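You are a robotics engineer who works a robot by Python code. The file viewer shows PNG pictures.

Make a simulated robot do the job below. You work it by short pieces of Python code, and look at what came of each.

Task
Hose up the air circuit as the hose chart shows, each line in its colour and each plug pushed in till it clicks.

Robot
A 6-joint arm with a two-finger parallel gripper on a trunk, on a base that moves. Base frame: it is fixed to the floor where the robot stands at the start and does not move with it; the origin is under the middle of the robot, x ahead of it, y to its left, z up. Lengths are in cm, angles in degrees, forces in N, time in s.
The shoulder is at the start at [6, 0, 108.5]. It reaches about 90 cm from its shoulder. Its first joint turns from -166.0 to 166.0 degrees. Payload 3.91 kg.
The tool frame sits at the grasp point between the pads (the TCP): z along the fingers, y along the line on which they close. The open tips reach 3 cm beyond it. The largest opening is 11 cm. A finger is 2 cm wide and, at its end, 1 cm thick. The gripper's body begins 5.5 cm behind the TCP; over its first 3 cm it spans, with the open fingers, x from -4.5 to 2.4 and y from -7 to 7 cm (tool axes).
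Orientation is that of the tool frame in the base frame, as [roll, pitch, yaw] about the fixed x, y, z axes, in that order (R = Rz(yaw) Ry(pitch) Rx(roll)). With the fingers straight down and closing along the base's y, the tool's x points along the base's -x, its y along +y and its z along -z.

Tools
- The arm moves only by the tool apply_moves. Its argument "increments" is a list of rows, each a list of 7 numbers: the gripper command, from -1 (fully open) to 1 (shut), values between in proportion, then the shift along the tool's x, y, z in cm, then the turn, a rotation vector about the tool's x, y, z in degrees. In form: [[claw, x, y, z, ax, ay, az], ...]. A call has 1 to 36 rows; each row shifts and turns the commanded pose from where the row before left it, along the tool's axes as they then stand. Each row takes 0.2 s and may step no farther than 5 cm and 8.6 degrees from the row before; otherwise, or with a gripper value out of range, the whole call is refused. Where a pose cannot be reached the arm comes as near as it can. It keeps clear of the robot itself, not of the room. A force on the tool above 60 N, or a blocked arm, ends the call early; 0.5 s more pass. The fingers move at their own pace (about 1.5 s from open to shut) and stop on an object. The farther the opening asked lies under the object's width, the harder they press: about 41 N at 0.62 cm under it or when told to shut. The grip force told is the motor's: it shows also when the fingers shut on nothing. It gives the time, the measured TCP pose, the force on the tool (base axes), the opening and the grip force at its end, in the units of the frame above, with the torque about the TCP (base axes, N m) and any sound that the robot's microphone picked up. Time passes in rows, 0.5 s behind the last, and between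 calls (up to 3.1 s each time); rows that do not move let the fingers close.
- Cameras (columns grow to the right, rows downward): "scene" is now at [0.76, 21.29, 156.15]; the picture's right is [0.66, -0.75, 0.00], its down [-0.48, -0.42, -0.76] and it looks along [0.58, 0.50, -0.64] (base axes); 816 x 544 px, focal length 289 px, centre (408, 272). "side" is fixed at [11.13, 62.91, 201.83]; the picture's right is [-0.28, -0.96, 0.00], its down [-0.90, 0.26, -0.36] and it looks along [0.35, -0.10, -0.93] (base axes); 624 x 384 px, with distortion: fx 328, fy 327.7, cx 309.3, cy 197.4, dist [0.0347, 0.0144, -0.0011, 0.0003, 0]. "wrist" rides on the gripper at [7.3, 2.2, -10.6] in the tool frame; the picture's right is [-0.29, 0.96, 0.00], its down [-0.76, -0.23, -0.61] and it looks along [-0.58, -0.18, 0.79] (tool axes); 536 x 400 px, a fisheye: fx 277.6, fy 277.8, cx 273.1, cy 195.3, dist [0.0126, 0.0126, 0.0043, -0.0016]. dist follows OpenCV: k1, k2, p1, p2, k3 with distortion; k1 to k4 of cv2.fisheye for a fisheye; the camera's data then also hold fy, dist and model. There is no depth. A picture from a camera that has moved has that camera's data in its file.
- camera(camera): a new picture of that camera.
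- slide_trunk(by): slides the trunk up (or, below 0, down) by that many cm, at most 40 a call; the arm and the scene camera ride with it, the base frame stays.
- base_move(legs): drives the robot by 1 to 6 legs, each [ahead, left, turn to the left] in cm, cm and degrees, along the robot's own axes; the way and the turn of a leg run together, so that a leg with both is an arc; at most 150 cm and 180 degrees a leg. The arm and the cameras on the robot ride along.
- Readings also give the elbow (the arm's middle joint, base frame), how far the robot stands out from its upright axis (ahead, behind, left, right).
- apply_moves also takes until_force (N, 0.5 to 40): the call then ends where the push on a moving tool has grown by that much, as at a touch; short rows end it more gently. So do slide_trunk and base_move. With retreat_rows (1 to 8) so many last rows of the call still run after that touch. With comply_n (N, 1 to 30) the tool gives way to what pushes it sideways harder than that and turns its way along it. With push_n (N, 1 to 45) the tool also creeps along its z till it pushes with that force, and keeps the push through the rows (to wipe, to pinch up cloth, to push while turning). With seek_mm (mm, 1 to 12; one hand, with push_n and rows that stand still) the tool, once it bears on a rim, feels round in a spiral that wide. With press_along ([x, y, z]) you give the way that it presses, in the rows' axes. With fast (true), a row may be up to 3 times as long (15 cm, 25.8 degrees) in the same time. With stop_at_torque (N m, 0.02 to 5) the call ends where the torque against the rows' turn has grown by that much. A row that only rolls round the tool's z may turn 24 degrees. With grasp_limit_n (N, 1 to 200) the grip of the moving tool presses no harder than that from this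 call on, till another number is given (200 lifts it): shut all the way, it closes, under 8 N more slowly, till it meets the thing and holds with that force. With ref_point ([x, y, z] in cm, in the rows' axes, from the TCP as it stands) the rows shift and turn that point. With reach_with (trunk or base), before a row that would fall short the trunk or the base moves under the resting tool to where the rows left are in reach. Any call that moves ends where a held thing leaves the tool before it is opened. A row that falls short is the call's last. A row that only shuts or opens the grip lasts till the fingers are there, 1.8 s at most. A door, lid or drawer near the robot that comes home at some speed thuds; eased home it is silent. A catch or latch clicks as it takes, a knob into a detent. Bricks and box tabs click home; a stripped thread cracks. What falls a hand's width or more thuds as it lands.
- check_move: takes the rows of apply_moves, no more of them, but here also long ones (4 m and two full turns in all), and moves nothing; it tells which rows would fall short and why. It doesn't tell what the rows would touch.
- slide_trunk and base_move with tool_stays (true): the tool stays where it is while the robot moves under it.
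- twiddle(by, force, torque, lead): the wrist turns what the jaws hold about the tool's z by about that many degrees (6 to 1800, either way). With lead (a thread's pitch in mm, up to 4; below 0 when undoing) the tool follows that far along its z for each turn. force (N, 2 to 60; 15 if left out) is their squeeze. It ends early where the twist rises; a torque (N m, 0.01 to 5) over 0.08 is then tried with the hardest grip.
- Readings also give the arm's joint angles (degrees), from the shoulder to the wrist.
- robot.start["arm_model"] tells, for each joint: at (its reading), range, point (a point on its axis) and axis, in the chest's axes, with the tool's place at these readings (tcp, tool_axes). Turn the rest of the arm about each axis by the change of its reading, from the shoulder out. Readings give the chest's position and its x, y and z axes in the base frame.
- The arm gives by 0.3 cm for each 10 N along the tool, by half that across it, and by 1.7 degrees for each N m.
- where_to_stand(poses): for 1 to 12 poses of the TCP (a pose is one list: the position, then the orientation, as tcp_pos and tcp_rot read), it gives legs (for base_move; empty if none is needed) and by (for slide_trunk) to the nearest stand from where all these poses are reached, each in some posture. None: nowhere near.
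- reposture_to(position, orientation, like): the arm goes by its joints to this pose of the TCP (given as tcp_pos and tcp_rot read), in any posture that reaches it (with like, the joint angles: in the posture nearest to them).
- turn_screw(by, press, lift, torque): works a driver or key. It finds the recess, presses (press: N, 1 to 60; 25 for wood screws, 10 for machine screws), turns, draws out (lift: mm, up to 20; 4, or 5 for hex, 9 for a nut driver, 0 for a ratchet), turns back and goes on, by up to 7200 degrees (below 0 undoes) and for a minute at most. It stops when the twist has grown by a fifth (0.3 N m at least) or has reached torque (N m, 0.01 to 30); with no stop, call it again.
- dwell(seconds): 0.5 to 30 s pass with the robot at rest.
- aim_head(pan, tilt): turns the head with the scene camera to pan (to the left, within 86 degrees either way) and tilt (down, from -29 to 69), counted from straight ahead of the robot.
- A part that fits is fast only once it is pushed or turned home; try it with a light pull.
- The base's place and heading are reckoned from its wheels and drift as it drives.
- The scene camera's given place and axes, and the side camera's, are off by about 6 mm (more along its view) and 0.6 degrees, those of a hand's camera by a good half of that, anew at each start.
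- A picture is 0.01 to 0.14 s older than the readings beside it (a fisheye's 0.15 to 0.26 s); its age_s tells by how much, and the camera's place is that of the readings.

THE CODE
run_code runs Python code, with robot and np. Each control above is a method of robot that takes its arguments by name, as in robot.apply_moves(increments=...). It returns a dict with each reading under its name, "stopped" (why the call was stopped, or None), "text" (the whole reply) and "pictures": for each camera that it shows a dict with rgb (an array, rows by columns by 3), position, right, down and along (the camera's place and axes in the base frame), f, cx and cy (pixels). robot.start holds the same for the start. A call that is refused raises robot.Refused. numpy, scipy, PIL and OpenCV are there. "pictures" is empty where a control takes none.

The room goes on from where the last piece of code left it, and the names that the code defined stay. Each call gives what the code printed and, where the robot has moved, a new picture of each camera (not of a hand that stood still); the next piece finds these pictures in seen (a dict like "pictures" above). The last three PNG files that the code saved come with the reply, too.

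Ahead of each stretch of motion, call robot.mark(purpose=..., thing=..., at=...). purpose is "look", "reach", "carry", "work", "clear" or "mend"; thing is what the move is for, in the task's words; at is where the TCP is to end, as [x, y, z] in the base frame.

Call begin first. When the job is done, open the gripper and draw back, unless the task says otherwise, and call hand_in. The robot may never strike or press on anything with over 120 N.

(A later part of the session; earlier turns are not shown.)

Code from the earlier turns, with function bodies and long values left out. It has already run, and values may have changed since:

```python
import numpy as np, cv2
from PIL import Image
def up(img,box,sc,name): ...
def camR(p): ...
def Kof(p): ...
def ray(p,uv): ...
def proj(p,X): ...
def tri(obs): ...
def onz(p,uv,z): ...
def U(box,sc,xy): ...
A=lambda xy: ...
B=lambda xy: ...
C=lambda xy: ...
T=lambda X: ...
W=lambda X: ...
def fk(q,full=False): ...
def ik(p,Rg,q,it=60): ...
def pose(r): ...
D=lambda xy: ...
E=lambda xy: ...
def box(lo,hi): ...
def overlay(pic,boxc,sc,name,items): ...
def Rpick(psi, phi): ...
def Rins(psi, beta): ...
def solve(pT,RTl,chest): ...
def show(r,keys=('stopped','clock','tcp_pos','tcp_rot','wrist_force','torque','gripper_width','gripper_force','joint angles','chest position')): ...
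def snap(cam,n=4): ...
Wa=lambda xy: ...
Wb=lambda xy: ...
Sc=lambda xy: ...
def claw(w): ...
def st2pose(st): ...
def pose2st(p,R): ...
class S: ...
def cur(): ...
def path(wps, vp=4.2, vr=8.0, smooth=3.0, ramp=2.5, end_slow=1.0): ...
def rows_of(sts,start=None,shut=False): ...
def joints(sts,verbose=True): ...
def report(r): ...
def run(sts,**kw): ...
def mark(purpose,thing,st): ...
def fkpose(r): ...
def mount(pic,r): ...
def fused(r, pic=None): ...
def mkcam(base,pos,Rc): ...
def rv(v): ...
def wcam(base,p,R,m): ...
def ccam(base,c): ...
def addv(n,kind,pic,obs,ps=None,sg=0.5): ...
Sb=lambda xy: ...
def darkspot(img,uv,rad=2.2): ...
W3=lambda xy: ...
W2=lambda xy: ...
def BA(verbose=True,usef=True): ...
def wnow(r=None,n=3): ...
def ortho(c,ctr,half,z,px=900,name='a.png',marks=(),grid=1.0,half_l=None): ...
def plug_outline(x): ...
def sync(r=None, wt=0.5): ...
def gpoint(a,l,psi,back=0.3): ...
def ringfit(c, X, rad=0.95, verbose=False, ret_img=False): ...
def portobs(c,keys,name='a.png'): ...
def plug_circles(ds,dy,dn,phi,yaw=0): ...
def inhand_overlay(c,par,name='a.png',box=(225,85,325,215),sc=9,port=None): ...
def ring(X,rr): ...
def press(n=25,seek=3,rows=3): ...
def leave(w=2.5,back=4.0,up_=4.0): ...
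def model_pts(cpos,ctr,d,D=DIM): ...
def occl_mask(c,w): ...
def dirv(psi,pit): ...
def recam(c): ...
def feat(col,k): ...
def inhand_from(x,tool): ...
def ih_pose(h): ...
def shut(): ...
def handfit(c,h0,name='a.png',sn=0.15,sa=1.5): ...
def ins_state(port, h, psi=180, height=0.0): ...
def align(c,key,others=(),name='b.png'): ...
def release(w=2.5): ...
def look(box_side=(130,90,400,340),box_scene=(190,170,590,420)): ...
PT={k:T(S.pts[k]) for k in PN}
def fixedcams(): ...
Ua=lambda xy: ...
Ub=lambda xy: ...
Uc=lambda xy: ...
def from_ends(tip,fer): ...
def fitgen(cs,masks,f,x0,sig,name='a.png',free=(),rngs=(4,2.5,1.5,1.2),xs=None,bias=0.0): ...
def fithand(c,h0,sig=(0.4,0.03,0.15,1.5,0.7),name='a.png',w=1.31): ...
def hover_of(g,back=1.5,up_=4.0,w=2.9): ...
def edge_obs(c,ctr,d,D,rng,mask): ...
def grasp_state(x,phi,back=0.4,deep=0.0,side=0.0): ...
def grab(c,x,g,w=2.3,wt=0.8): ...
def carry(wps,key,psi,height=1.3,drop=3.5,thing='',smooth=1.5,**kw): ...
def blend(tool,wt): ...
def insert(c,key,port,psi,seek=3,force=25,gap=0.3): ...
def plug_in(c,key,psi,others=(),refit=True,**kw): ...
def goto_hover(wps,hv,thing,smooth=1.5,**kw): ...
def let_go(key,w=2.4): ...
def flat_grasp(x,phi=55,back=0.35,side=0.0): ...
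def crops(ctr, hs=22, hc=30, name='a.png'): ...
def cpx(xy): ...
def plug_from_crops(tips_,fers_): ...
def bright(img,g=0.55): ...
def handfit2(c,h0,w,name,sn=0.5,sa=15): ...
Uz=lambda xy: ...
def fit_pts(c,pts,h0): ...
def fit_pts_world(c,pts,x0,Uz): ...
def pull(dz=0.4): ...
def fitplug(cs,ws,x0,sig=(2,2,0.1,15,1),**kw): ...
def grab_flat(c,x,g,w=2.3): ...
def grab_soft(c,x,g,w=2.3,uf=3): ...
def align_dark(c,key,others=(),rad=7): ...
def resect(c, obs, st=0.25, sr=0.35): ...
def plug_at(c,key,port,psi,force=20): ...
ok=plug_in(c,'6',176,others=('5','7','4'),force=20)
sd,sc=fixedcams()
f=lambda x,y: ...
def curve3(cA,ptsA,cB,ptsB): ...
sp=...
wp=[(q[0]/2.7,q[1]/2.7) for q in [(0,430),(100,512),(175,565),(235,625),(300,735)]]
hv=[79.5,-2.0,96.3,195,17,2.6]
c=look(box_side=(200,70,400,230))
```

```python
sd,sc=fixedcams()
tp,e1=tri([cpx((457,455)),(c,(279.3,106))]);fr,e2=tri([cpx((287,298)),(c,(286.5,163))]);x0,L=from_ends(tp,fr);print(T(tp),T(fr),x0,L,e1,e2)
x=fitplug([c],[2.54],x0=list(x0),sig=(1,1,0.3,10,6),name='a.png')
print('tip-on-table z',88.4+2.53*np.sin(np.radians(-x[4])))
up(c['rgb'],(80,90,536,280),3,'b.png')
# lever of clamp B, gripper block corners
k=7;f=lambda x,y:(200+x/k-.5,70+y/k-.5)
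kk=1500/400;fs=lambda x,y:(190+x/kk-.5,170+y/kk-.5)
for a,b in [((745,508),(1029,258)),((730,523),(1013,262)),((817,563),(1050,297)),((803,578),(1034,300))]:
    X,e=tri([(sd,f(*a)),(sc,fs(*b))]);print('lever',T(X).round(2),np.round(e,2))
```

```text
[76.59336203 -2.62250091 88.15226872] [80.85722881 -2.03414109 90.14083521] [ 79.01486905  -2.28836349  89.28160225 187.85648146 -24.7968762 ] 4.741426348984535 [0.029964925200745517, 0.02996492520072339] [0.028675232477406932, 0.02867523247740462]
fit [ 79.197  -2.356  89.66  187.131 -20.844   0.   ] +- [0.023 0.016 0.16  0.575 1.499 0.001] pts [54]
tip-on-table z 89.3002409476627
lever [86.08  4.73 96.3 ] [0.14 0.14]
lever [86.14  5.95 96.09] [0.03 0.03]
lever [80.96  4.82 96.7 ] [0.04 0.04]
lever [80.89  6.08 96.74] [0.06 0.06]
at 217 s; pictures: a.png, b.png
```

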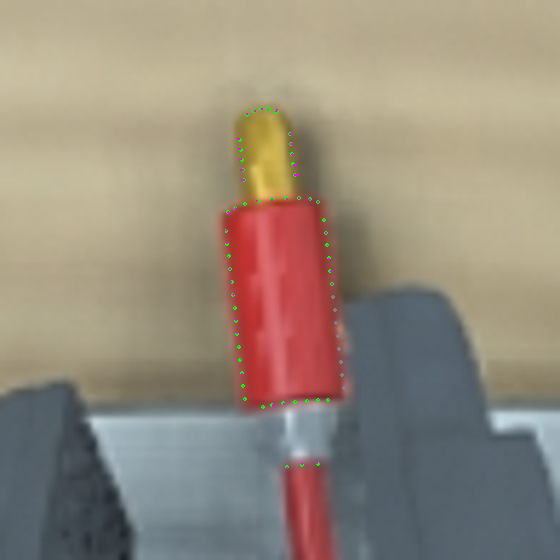

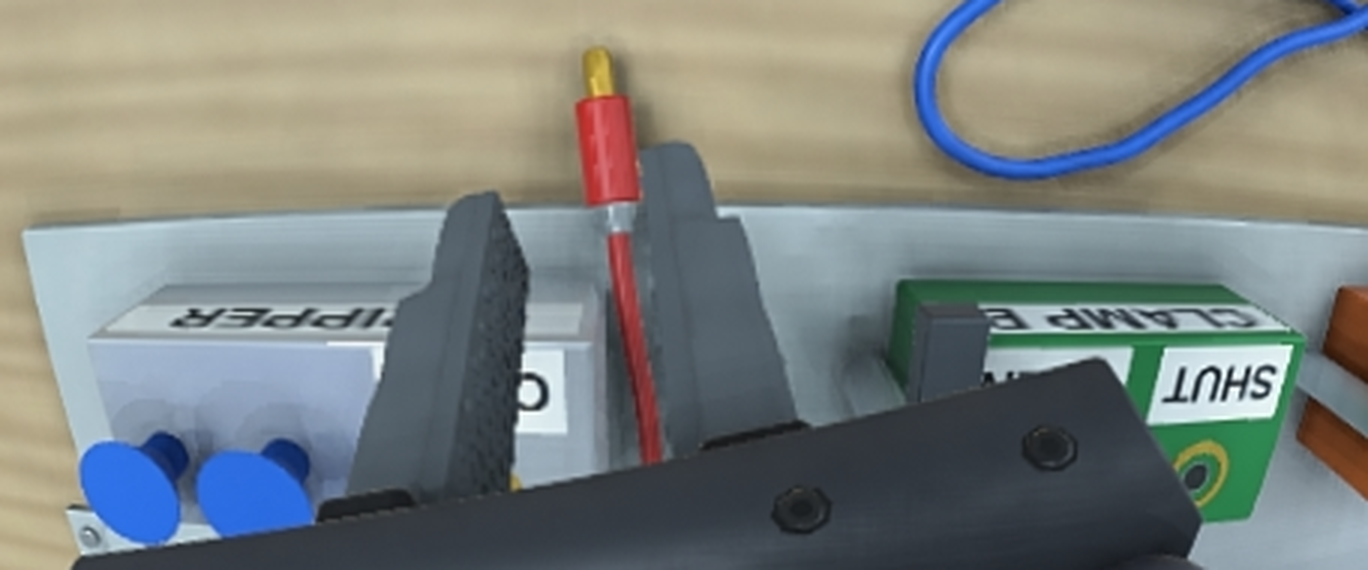

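```python
ct=wcam(c['raw'],np.zeros(3),np.eye(3),S.m)
for uv in [(447,209),(106,275),(478,261),(90,322)]:
    o,d=ray(ct,uv);print(uv,'z=-5.5',(o+d*(-5.5-o[2])/d[2]).round(2),'x=2.4',(o+d*(2.4-o[0])/d[0]).round(2))
for uv in [(523,368),(66,400),(478,277),(88,328)]:
    o,d=ray(ct,uv);print(uv,'x=2.4',(o+d*(2.4-o[0])/d[0]).round(2))
# cups: hand camera with the side camera's earlier picture
k=7;f=lambda x,y:(200+x/k-.5,70+y/k-.5);fw=lambda x,y:(80+x/3-.5,90+y/3-.5)
for a,b in [((938,328),(254,497)),((982,286),(130,492))]:
    X,e=tri([(sd,f(*a)),(c,fw(*b))]);print('cup',T(X).round(2),np.round(e,2))
print('cup edge',T(onz(c,fw(311,505),96.5)).round(2))
for q in [(918,318),(990,318)]:print('lever front',T(onz(c,fw(*q),96.3)).round(2),T(onz(c,fw(*q),95.3)).round(2))
X,e=tri([(sd,f(817,563)),(c,fw(918,318))]);print(T(X),e)
```

```text
(447, 209) z=-5.5 [ 1.91  5.59 -5.5 ] x=2.4 [ 2.4   5.3  -5.94]
(106, 275) z=-5.5 [ 1.98 -5.76 -5.5 ] x=2.4 [ 2.4  -5.14 -5.89]
(478, 261) z=-5.5 [-1.34  7.47 -5.5 ] x=2.4 [ 2.4   5.29 -7.64]
(90, 322) z=-5.5 [ -1.58 -10.59  -5.5 ] x=2.4 [ 2.4  -4.92 -7.72]
(523, 368) x=2.4 [  2.4    5.15 -10.04]
(66, 400) x=2.4 [  2.4   -4.74 -10.16]
(478, 277) x=2.4 [ 2.4  5.1 -8. ]
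(88, 328) x=2.4 [ 2.4  -4.9  -7.93]
cup [ 86.4  -10.86  95.43] [0.05 0.05]
cup [ 86.   -13.96  96.39] [0.07 0.07]
cup edge [85.74 -8.8  96.5 ]
lever front [81.14  4.04 96.3 ] [81.52  4.39 95.3 ]
lever front [81.12  5.59 96.3 ] [81.51  6.04 95.3 ]
[81.44241178  4.33458736 95.44745539] [0.023354782396231403, 0.023354782396232926]
at 217 s; pictures: none, as the robot has not moved
```

```python
x=fitplug([c],[2.54],x0=[79.15,-2.33,89.35,187.3,-22],sig=(1,1,0.06,10,2),name=None)
g=grasp_state(x,19,back=0.5,deep=0.25);g[3]=184.5;print(np.round(g,2))
mark('reach','far plug of the red hose',g)
r=grab_soft(c,x,g,w=2.3)
c=wnow();S.h[4]=0;S.h=handfit(c,S.h,name='a.png');up(c['rgb'],(180,60,380,260),5,'b.png')
```

```text
fit [ 79.231  -2.376  89.405 186.777 -19.296   0.   ] +- [0.013 0.011 0.058 0.584 0.994 0.001] pts [54]
[ 79.78  -2.31  89.33 184.5   19.  ]
t 218.7 stop None | meas [ 79.49  -2.23  90.12 184.8   19.1 ] d [-0.29  0.08 -0.02  0.3   0.1 ] | F [ 0.   0.4 -0.2] Tq [ 0.01 -0.02 -0.01] w 2.32 0.0 | q [24.0, 65.9, 0.0, 43.4, -8.8, 87.7, -25.6] chest z 108.59
   + joints allow a turn about the tool's z of [190.0, -140.0]
t 219.8 stop None | meas [ 79.61  -2.09  89.41 184.8   19.1 ] d [-0.17  0.22  0.07  0.3   0.1 ] | F [-0.6 -0.4  0.2] Tq [ 0.01 -0.02 -0.03] w 2.32 0.1 | q [24.0, 66.6, 0.0, 43.5, -8.8, 86.9, -25.5] chest z 108.59
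   + joints allow a turn about the tool's z of [190.0, -140.0]
t 220.6 stop None | meas [ 79.63  -2.09  89.43 184.8   19.1 ] d [ 0.02 -0.    0.02  0.   -0.  ] | F [ 0.7  1.3 -0.2] Tq [-0.03  0.01  0.04] w 1.32 40.9 | q [23.9, 66.7, 0.0, 43.4, -8.8, 87.0, -25.5] chest z 108.59
   + mean force [0.25, -0.16, 0.09]
   + joints allow a turn about the tool's z of [190.0, -140.0]
h geom [ 0.4   0.    0.12 38.41  0.  ]
fit [ 0.466 -0.027  0.055 37.012 -0.147  0.05 ] +- [0.018 0.012 0.076 0.886 0.223 0.088] pts [41]
at 221 s; pictures: scene, wrist, side, a.png, b.png
```

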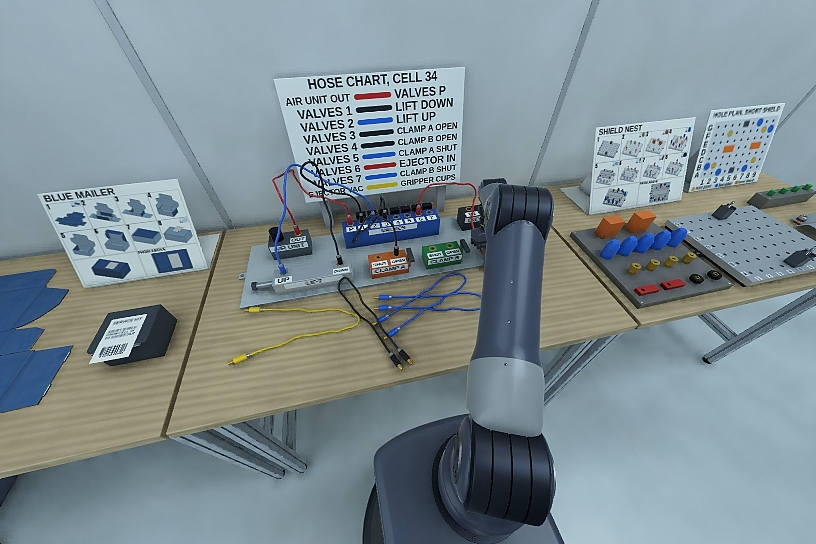

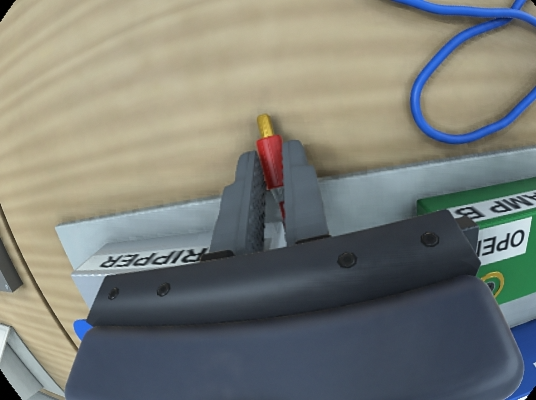

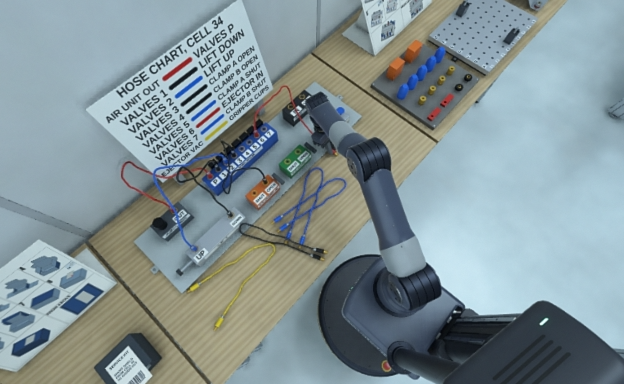

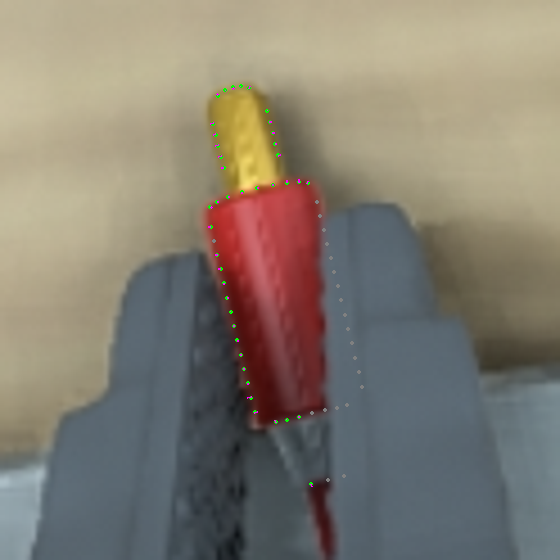

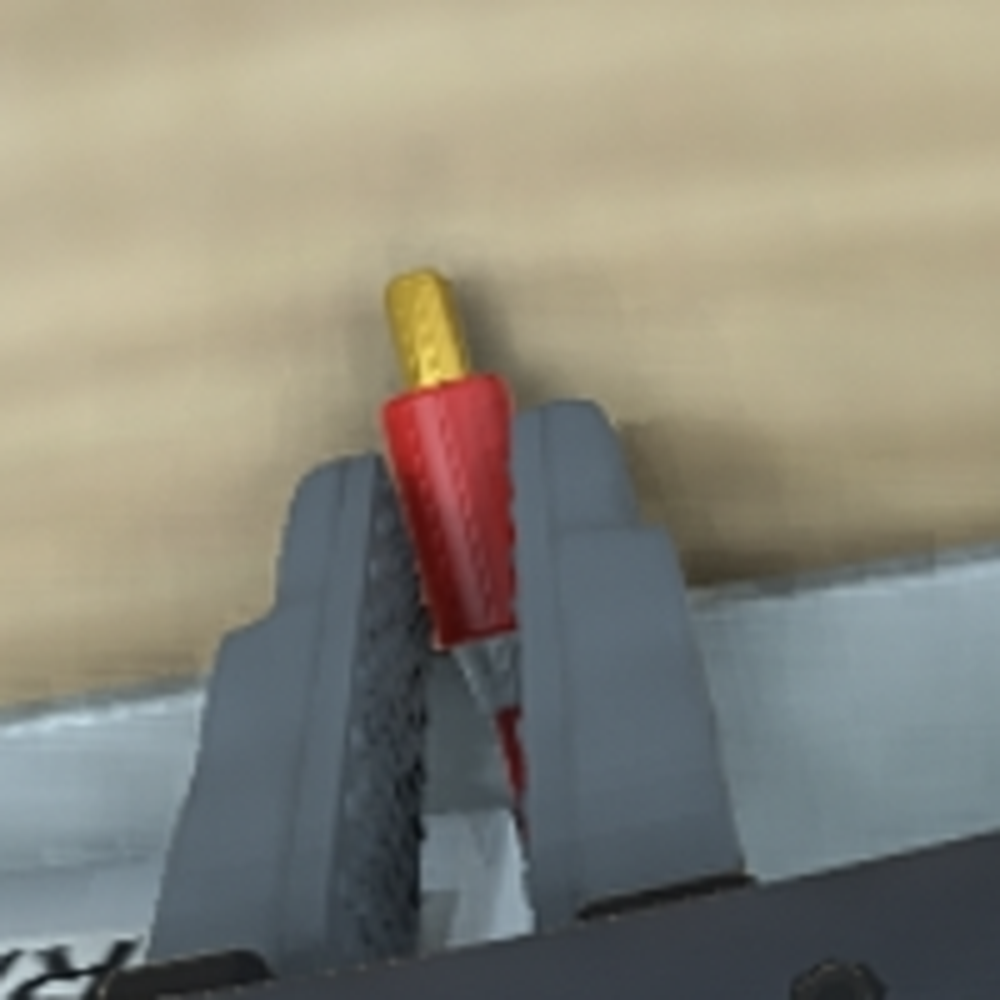

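```python
wps=[[79.7,-2.2,97,184.5,15],[87,-3,111,182,-22],[98,-3,110,180,-48]]
for psi in (170,180,190):
    hv=ins_state(PT['IN'],S.h,psi,1.3);e=ins_state(PT['IN'],S.h,psi,-1.5);e[4]-=3
    joints(path([w+[0] for w in wps]+[hv+[0],e+[0]],smooth=1))
```

```text
n 15 qend [ 24.  62.  57.  61.  11. -68.] min [ 24.  43.  43.  -9.  11. -68.] max [ 29.  67.  57.  61.  88. -26.] maxstep [ 1.  5.  2. 14. 10. 14.] err 0.01
n 15 qend [ 27.  63.  54.  67.  23. -80.] min [ 24.  43.  43.  -9.  23. -80.] max [ 29.  67.  54.  67.  88. -26.] maxstep [ 1.  5.  2. 12.  9. 12.] err 0.01
n 15 qend [ 29.  66.  48.  65.  34. -84.] min [ 24.  43.  43.  -9.  34. -84.] max [ 29.  67.  53.  65.  88. -26.] maxstep [ 1.  6.  3. 10.  9. 11.] err 0.01
at 221 s; pictures: none, as the robot has not moved
```

```python
wps[1][3]=184;wps[2][3]=183
r=carry(wps,'IN',183,drop=3,thing='red hose plug',smooth=2.0)
c=look(box_side=(200,70,400,230))
```

```text
n 15 qend [ 27.  62.  50.  52.  29. -67.] min [ 24.  43.  43.  -9.  29. -67.] max [ 29.  67.  52.  52.  88. -26.] maxstep [1. 4. 2. 8. 8. 7.] err 0.0
t 224.2 stop None | meas [101.79  -3.34  99.66 183.03 -52.9 ] d [-0.11 -0.28 -0.11  0.03  0.09] | F [ 0.9  0.1 -0.2] Tq [-0.03 -0.02  0.01] w 1.32 40.8 | q [27.6, 61.8, 0.0, 49.7, 52.1, 29.6, -66.7] chest z 108.43
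   + joints allow a turn about the tool's z of [240.0, -100.0]
at 224 s; pictures: scene, wrist, side, a.png, b.png, c.png
```

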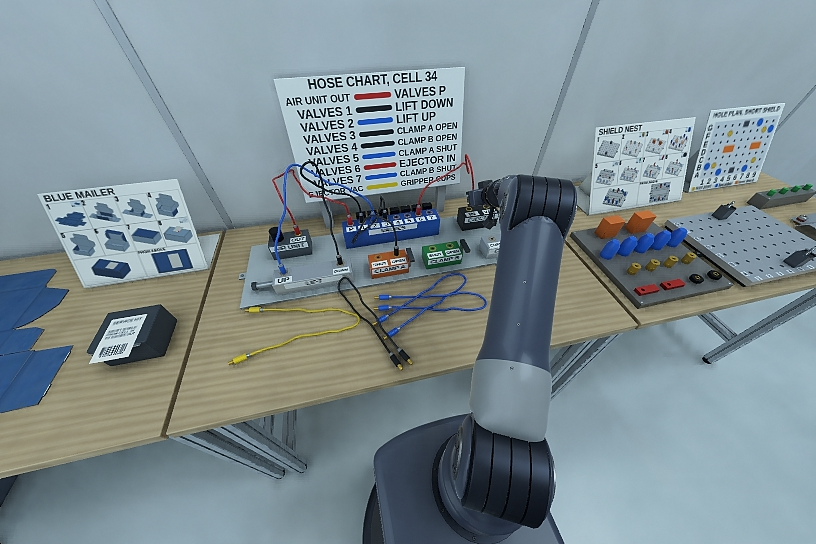

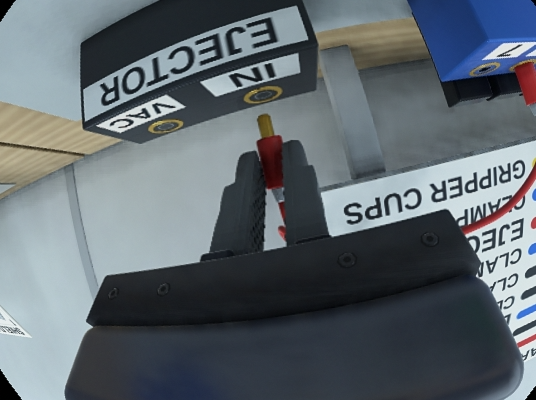

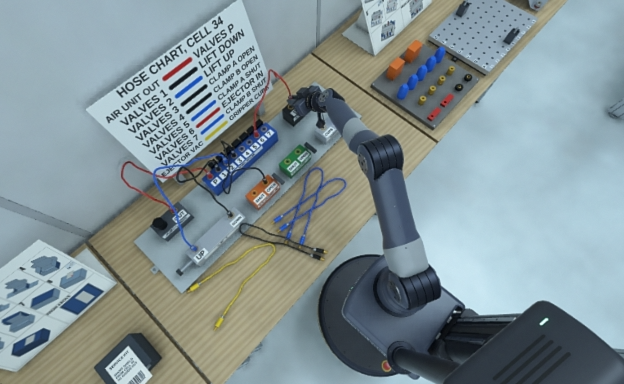

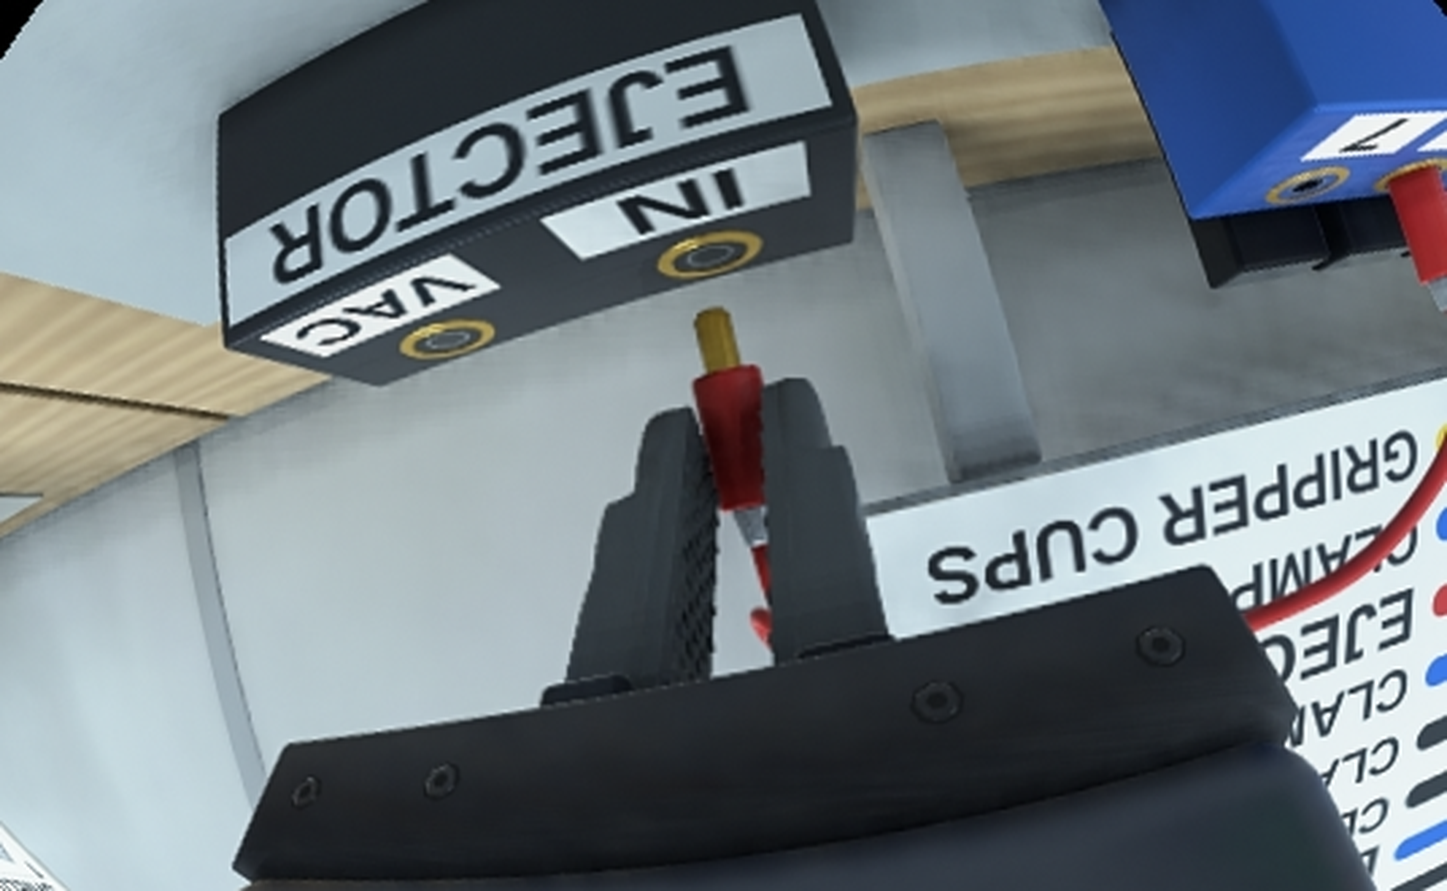

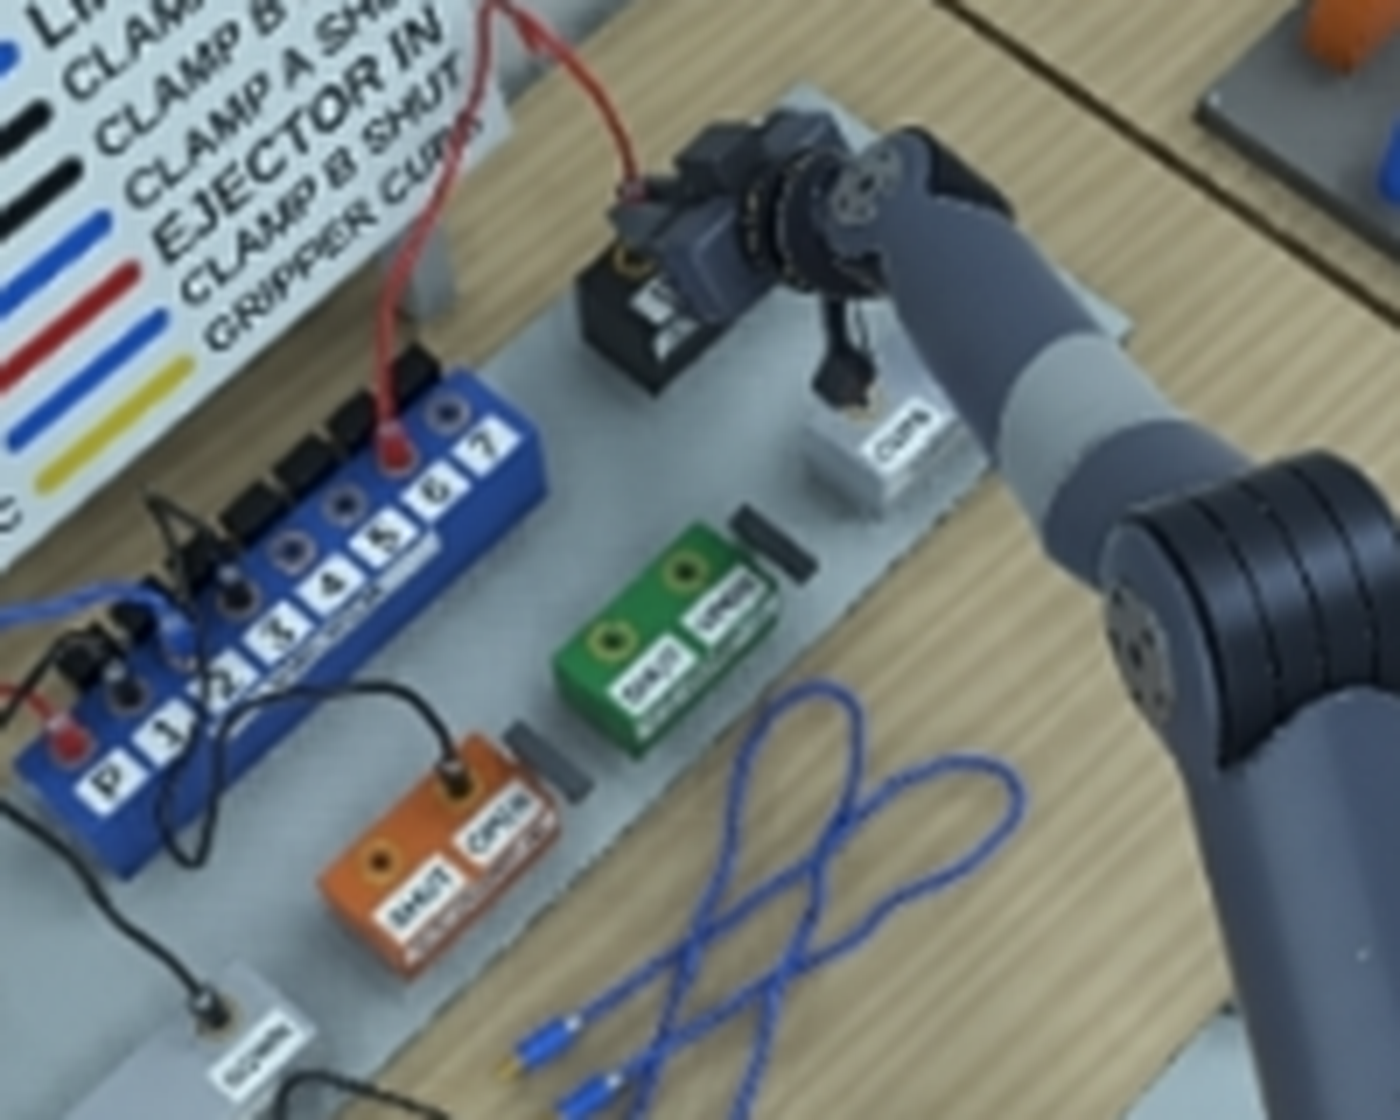

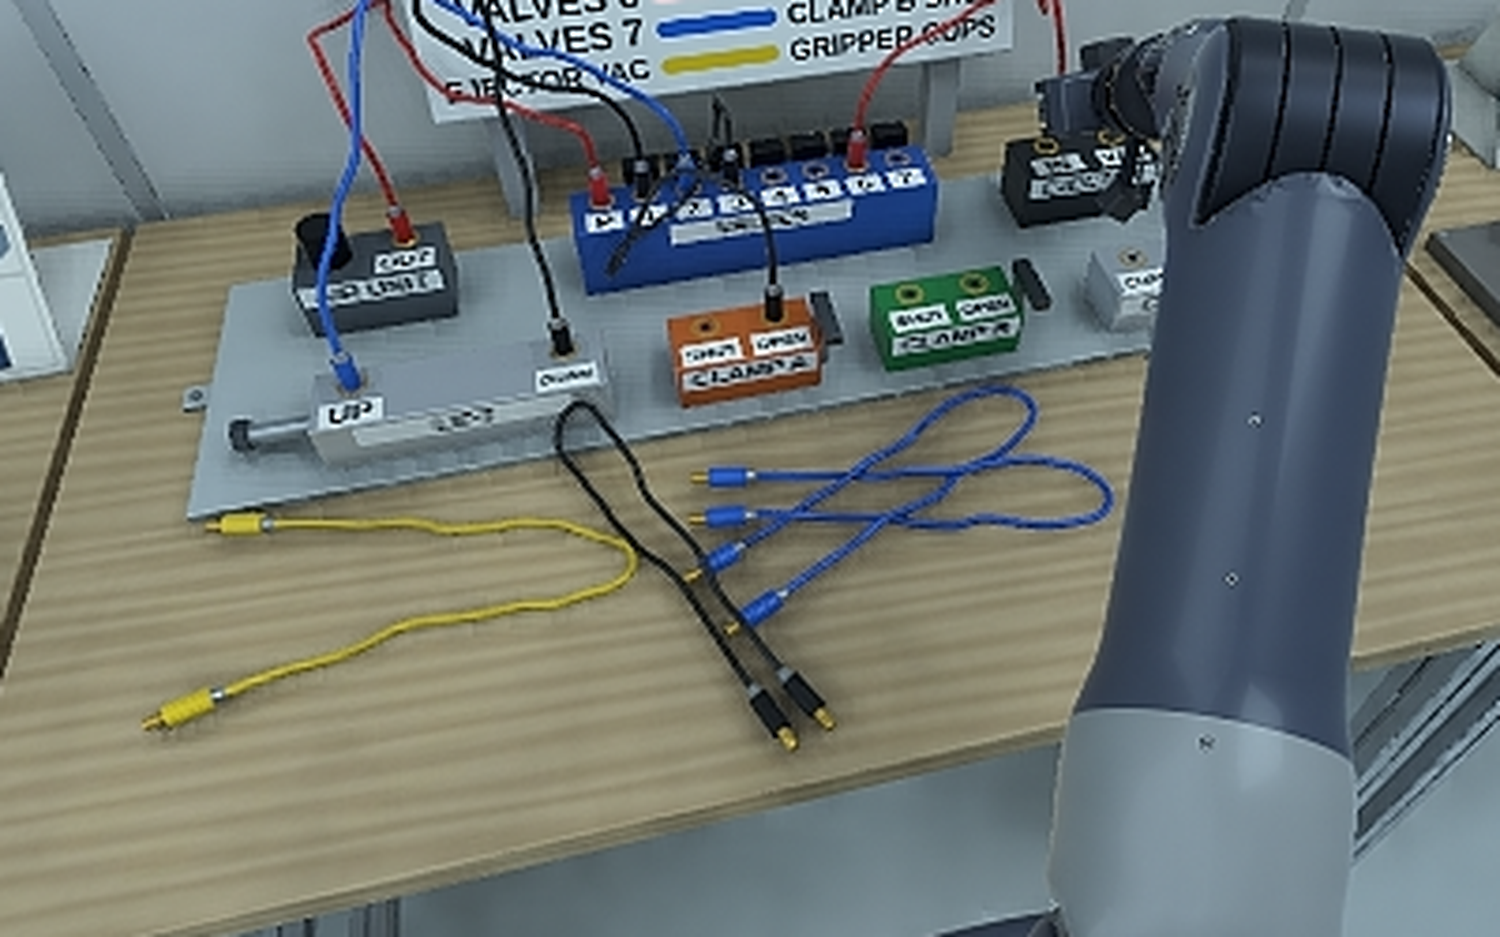

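```python
c=wnow()
S.h=handfit(c,S.h,name='a.png',sn=0.06,sa=0.8)
obs=portobs(c,['IN','VAC','7'],name='b.png')
F=resect(c,{'IN':(obs['IN'],0.3),'VAC':(obs['VAC'],0.5),'7':(obs['7'],0.7)},st=0.15,sr=0.25);print(F('IN')-PT['IN'])
```

```text
fit [ 0.443 -0.027  0.028 37.121  0.035 -0.09 ] +- [0.015 0.01  0.049 0.627 0.197 0.083] pts [41]
IN [262.6  94.9] [0.17 0.02] 39.8 1.0
VAC [165.4 126.2] [ 0.17 -0.08] 37.0 1.0
7 [484.3  69. ] [0.26 0.36] 38.1 1.06
d [-0.08  0.04  0.1 ] [0.04 0.01 0.03] sd [0.05 0.03 0.03 0.18 0.22 0.2 ]
{'IN': [-0.0, 0.0], 'VAC': [0.1, -0.0], '7': [-0.2, -0.0]}
[-0.08048394  0.04347829  0.09752748]
at 224 s; pictures: a.png, b.png
```

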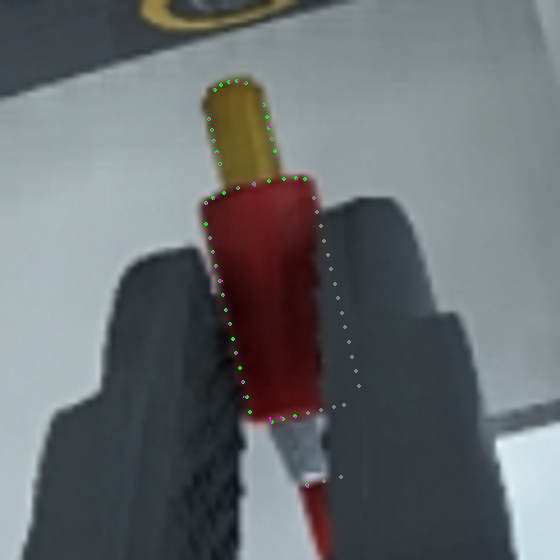

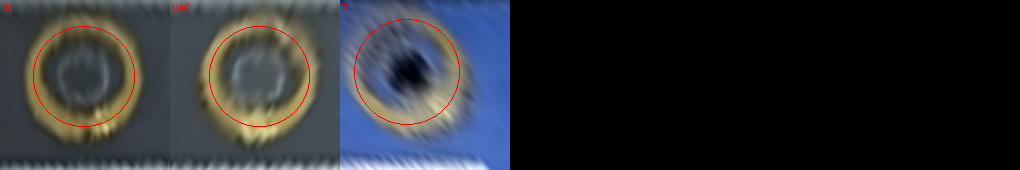

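```python
print(plug_at(c,'IN',F('IN'),183))
c=look(box_side=(200,70,400,230))
```

```text
corr [-0.08  0.22 -0.86 -0.03  0.09]
t 225.1 stop None | meas [101.66  -2.96  98.9  183.03 -52.9 ] d [-0.13  0.07  0.05  0.03 -0.02] | F [-0.8  1.  -0.9] Tq [0.02 0.01 0.05] w 1.32 41.0 | q [27.4, 62.0, 0.0, 50.8, 53.8, 28.7, -68.6] chest z 108.43
   + joints allow a turn about the tool's z of [240.0, -100.0]
t 229.8 stop stopped in row 3: it sank and bears again, or is held from two sides; the commanded pose is now the measured one | meas [101.77  -3.02  97.1  183.05 -56.3 ] d [-0.03  0.01 -1.75  0.05 -3.42] | F [-2.   1.   2.2] Tq [-0.01 -0.03  0.06] w 1.32 41.2 | q [27.7, 63.7, 0.0, 53.2, 67.6, 26.0, -82.8] chest z 108.4
   + mean force [-0.5, -0.18, 6.65]
   + joints allow a turn about the tool's z of [250.0, -90.0]
   + the tool went since the first touch [-0.13, -0.09, -0.75]
   + heard snap
   + stopped in row 3 it sank and bears again, or is held from two sides; the commanded pose is now the measured one
depth 1.45 lateral [-0.03  0.01] heard snap
t 230.4 stop None | meas [101.78  -3.03  97.09 182.97 -55.9 ] d [ 0.02 -0.01 -0.33 -0.08  0.4 ] | F [-2.1  0.7 -2.1] Tq [-0.01  0.1   0.03] w 1.32 41.0 | q [27.7, 63.7, 0.0, 53.0, 66.6, 26.1, -81.8] chest z 108.42
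   + joints allow a turn about the tool's z of [250.0, -90.0]
PULL rose -0.01 Fz -2.1
False
at 230 s; pictures: scene, wrist, side, a.png, b.png, c.png
```

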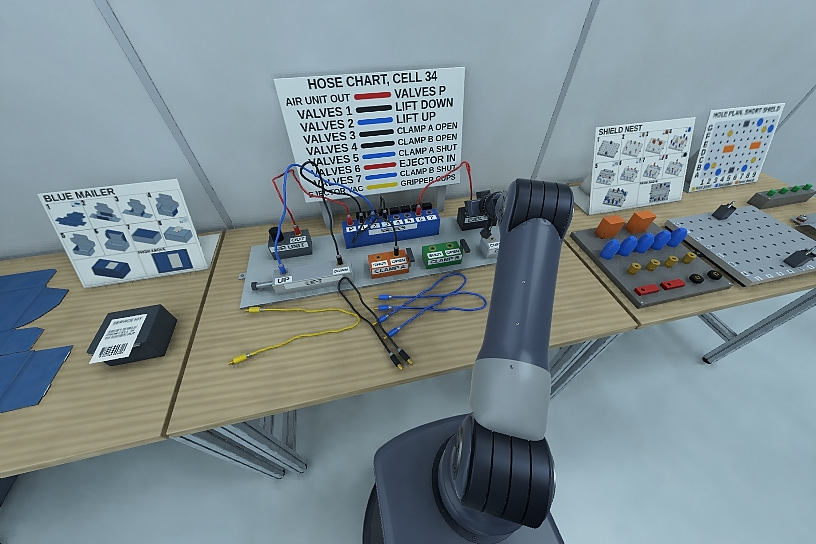

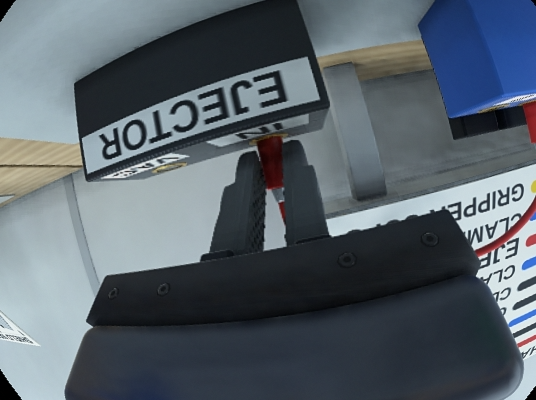

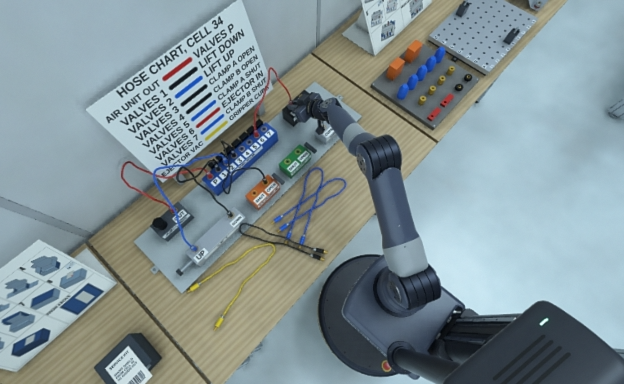

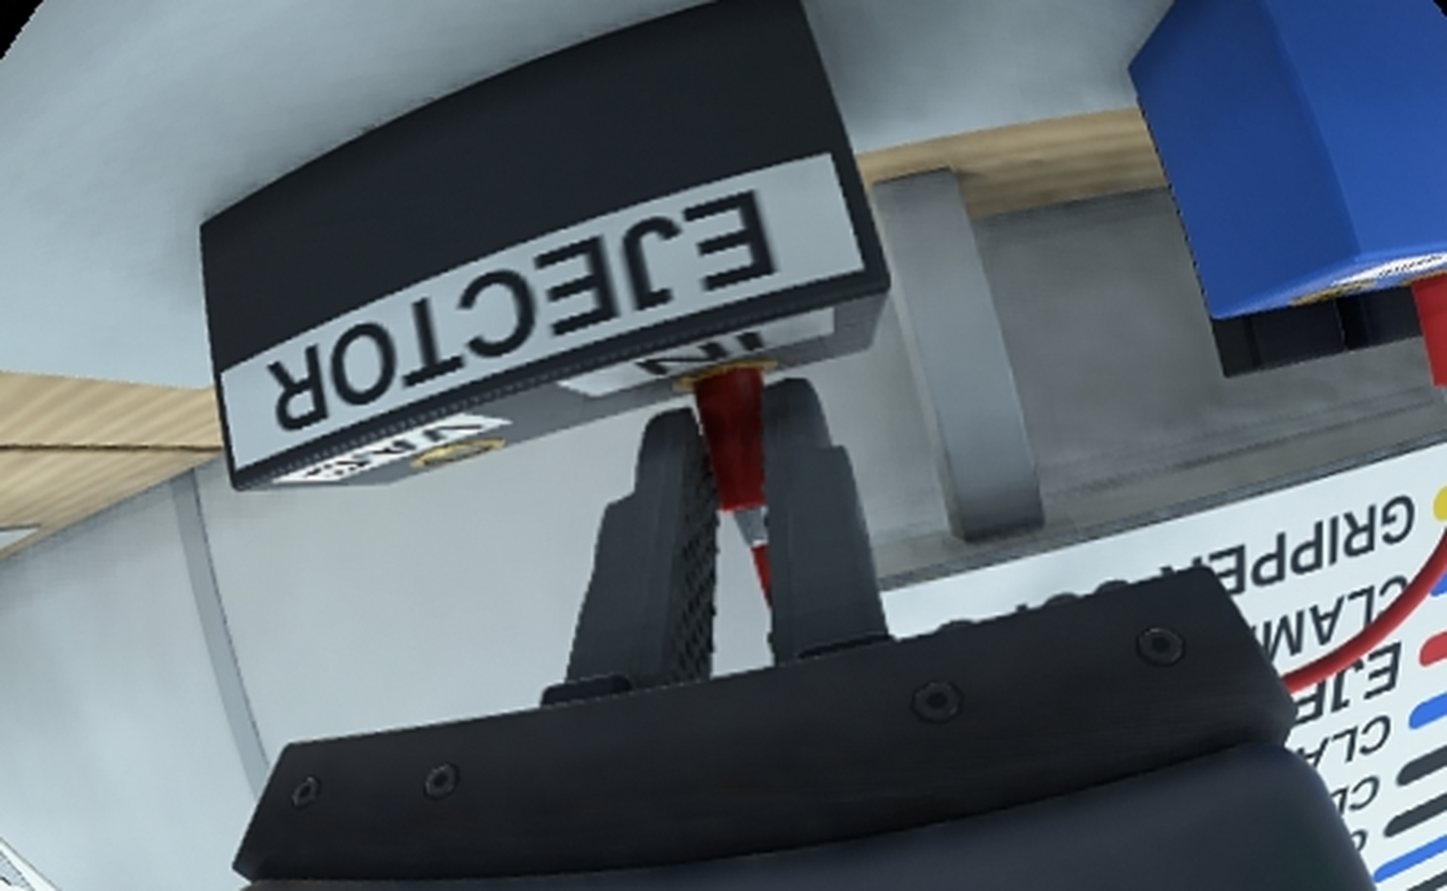

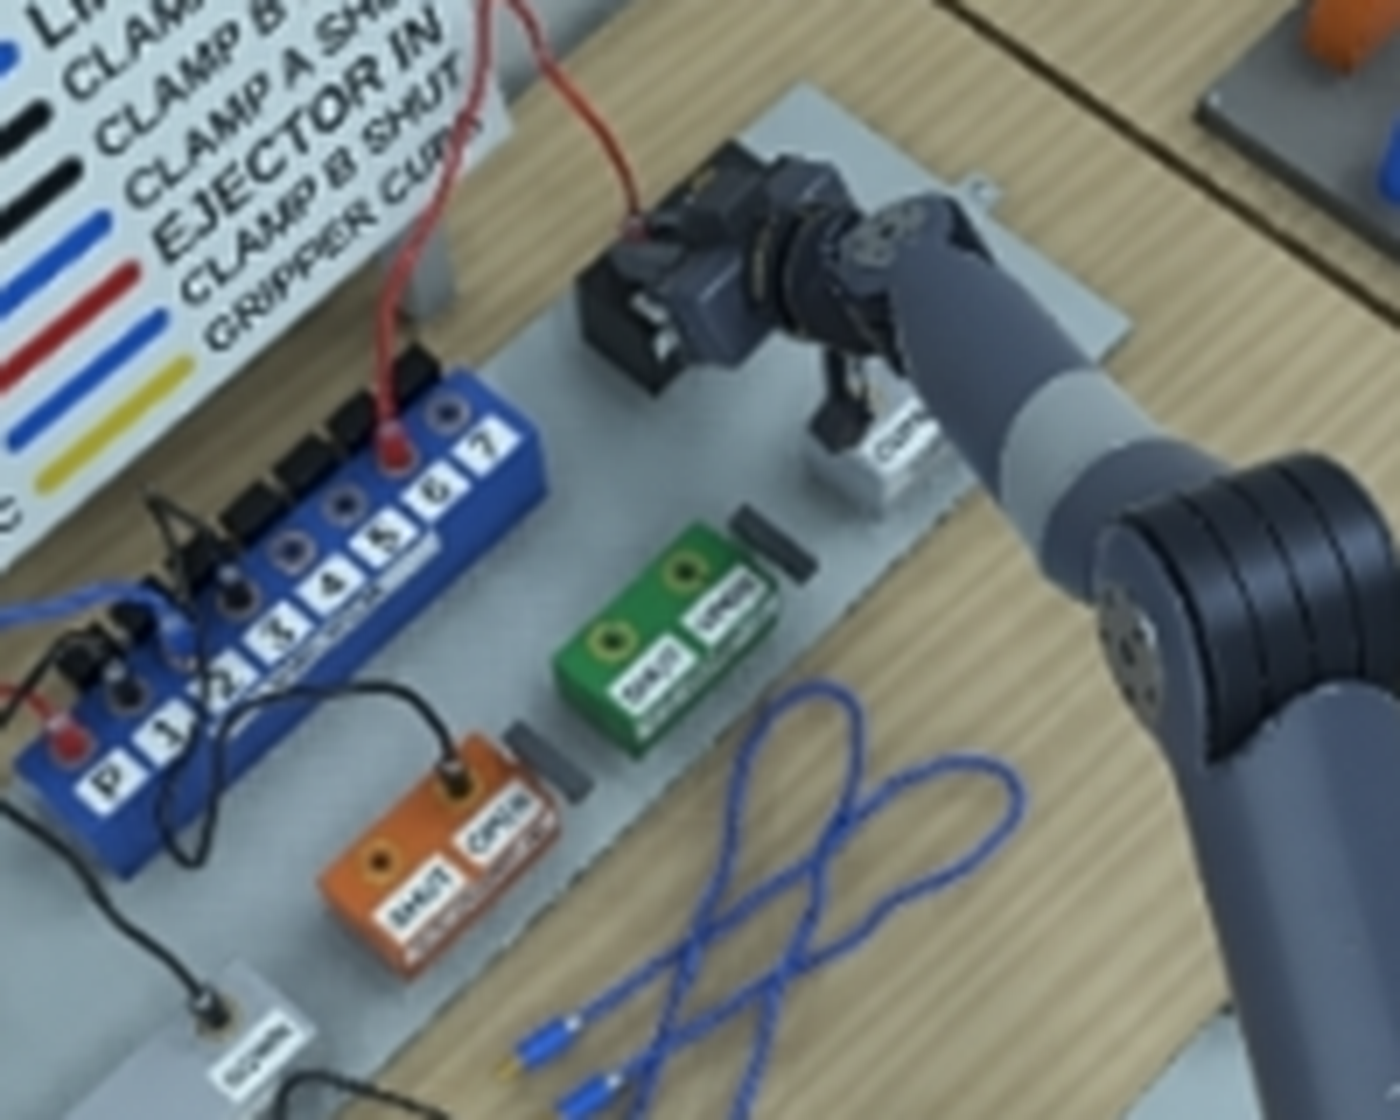

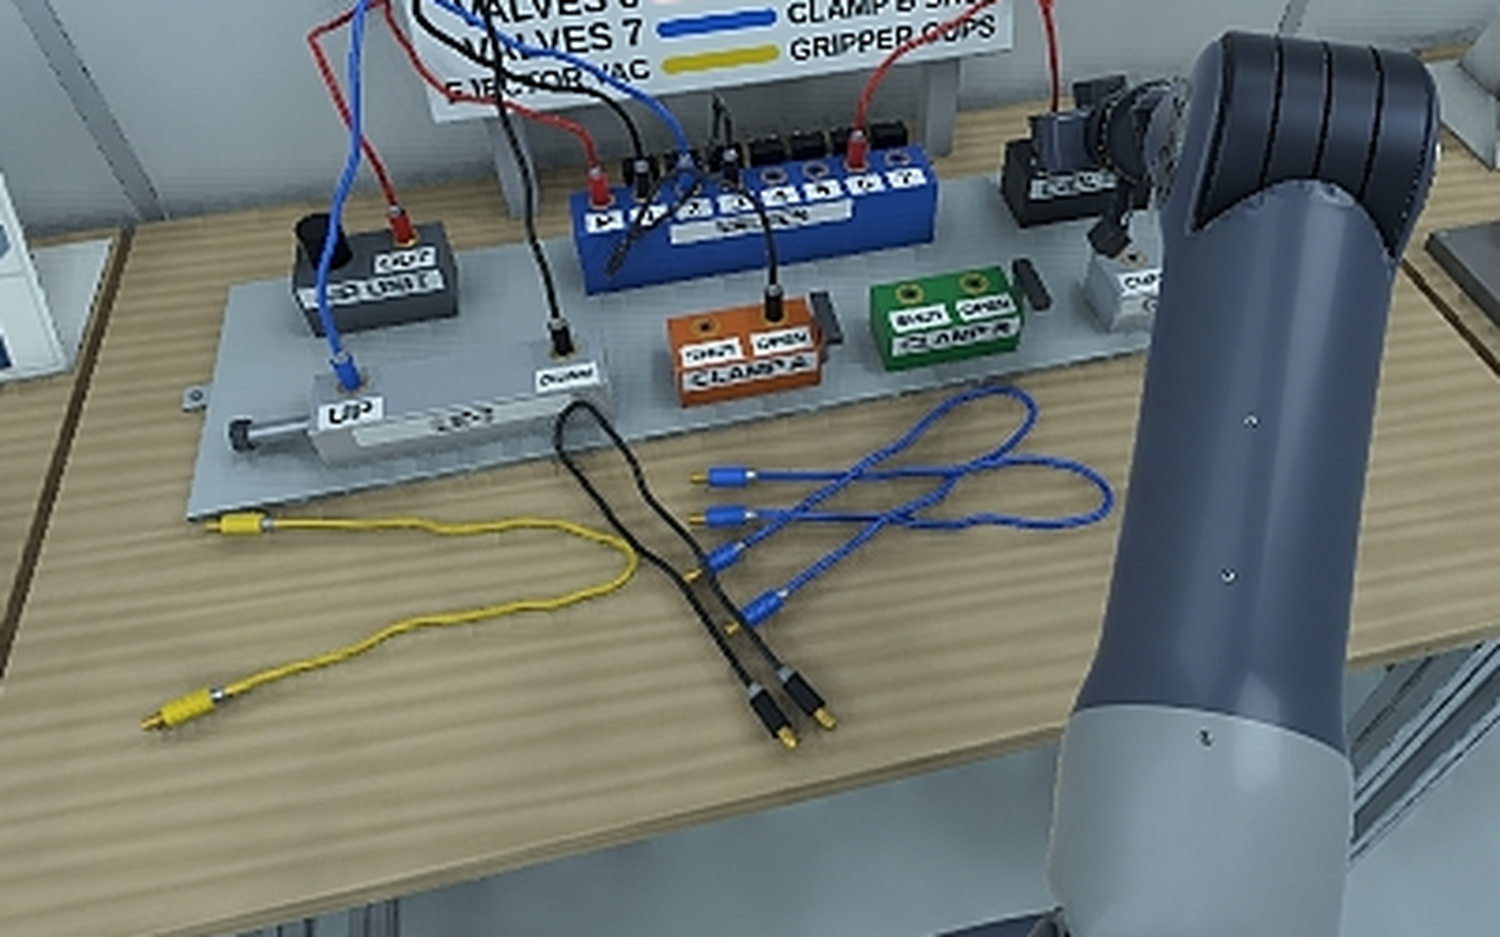

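```python
ims=[]
for r_ in S.log:
    if r_['clock'] in (217.5,201.2,220.6,186.2) and 'wrist' in r_.get('pictures',{}):
        p,R=pose(r_);cc=wcam(r_['pictures']['wrist'],p,R,S.m);print(r_['clock'])
        ims.append(np.array(ortho(cc,(71,18),10,88.8,900,None,grid=5,half_l=19)))
print(len(ims))
if ims:
    while len(ims)<4:ims.append(np.zeros_like(ims[0]))
    Image.fromarray(np.vstack([np.hstack(ims[:2]),np.hstack(ims[2:4])])).save('a.png')
sd,sc=fixedcams();ortho(sc,(68,25),16,88.8,1400,'b.png',grid=5,half_l=25)
```

```text
0
at 230 s; pictures: b.png
```

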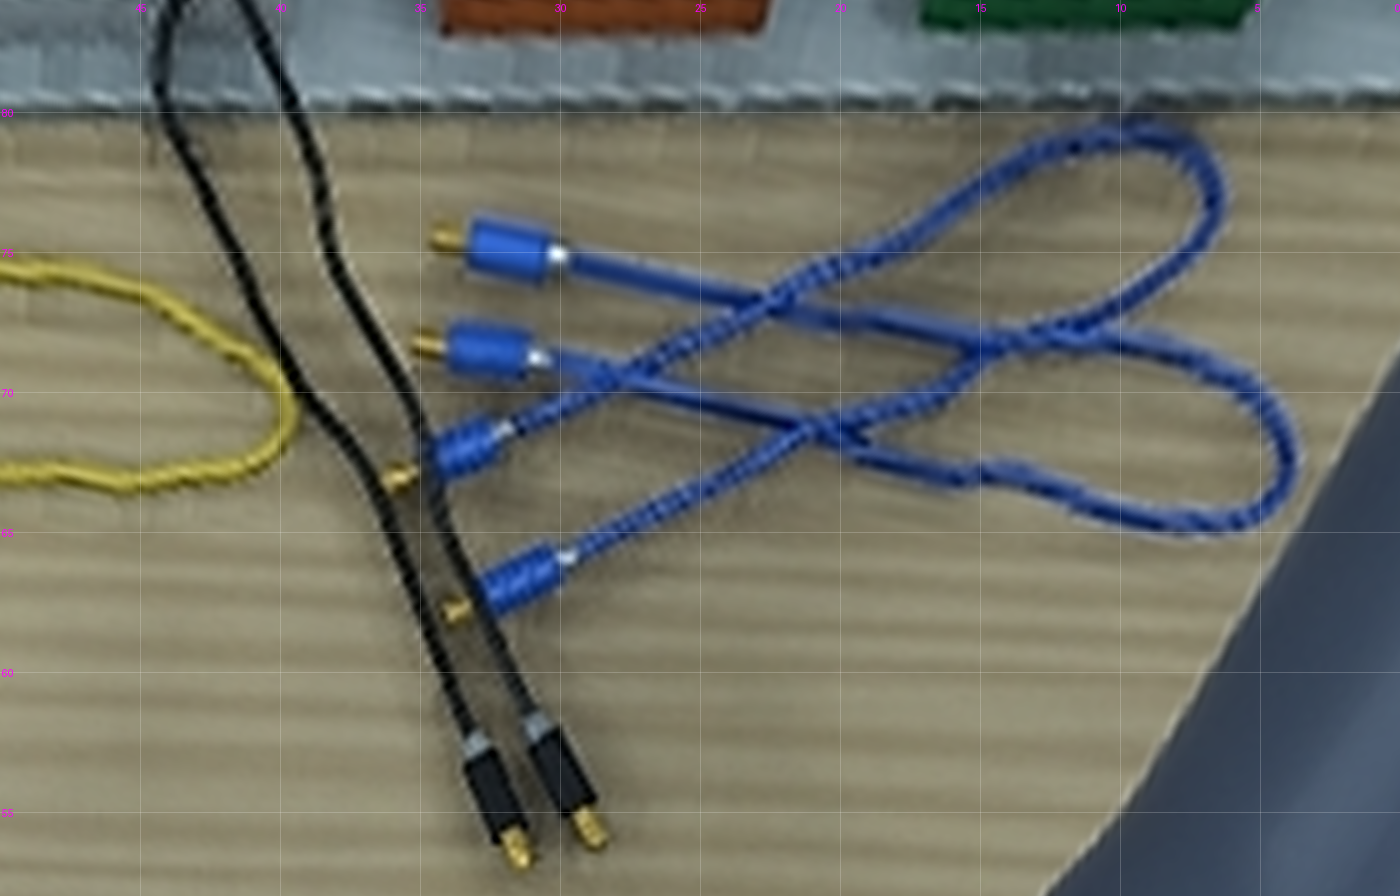

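```python
print([(r_['clock'],list(r_.get('pictures',{}))) for r_ in S.log[-40:]])
up(S.c['rgb'],(120,40,536,290),3.5,'a.png')
```

```text
[(132.5, []), (133.9, []), (139.1, []), (140.1, []), (141.8, []), (142.4, []), (147.8, []), (150.9, []), (152.7, []), (171.1, []), (171.9, []), (178.0, []), (178.6, []), (180.1, []), (183.2, []), (184.3, []), (185.4, []), (186.2, []), (189.4, []), (190.3, []), (194.8, []), (195.5, []), (196.9, []), (201.2, []), (202.4, []), (204.1, []), (204.7, []), (209.1, []), (210.0, []), (213.2, []), (213.9, []), (214.7, []), (217.5, []), (218.7, []), (219.8, []), (220.6, []), (224.2, []), (225.1, []), (229.8, []), (230.4, [])]
at 230 s; pictures: a.png
```

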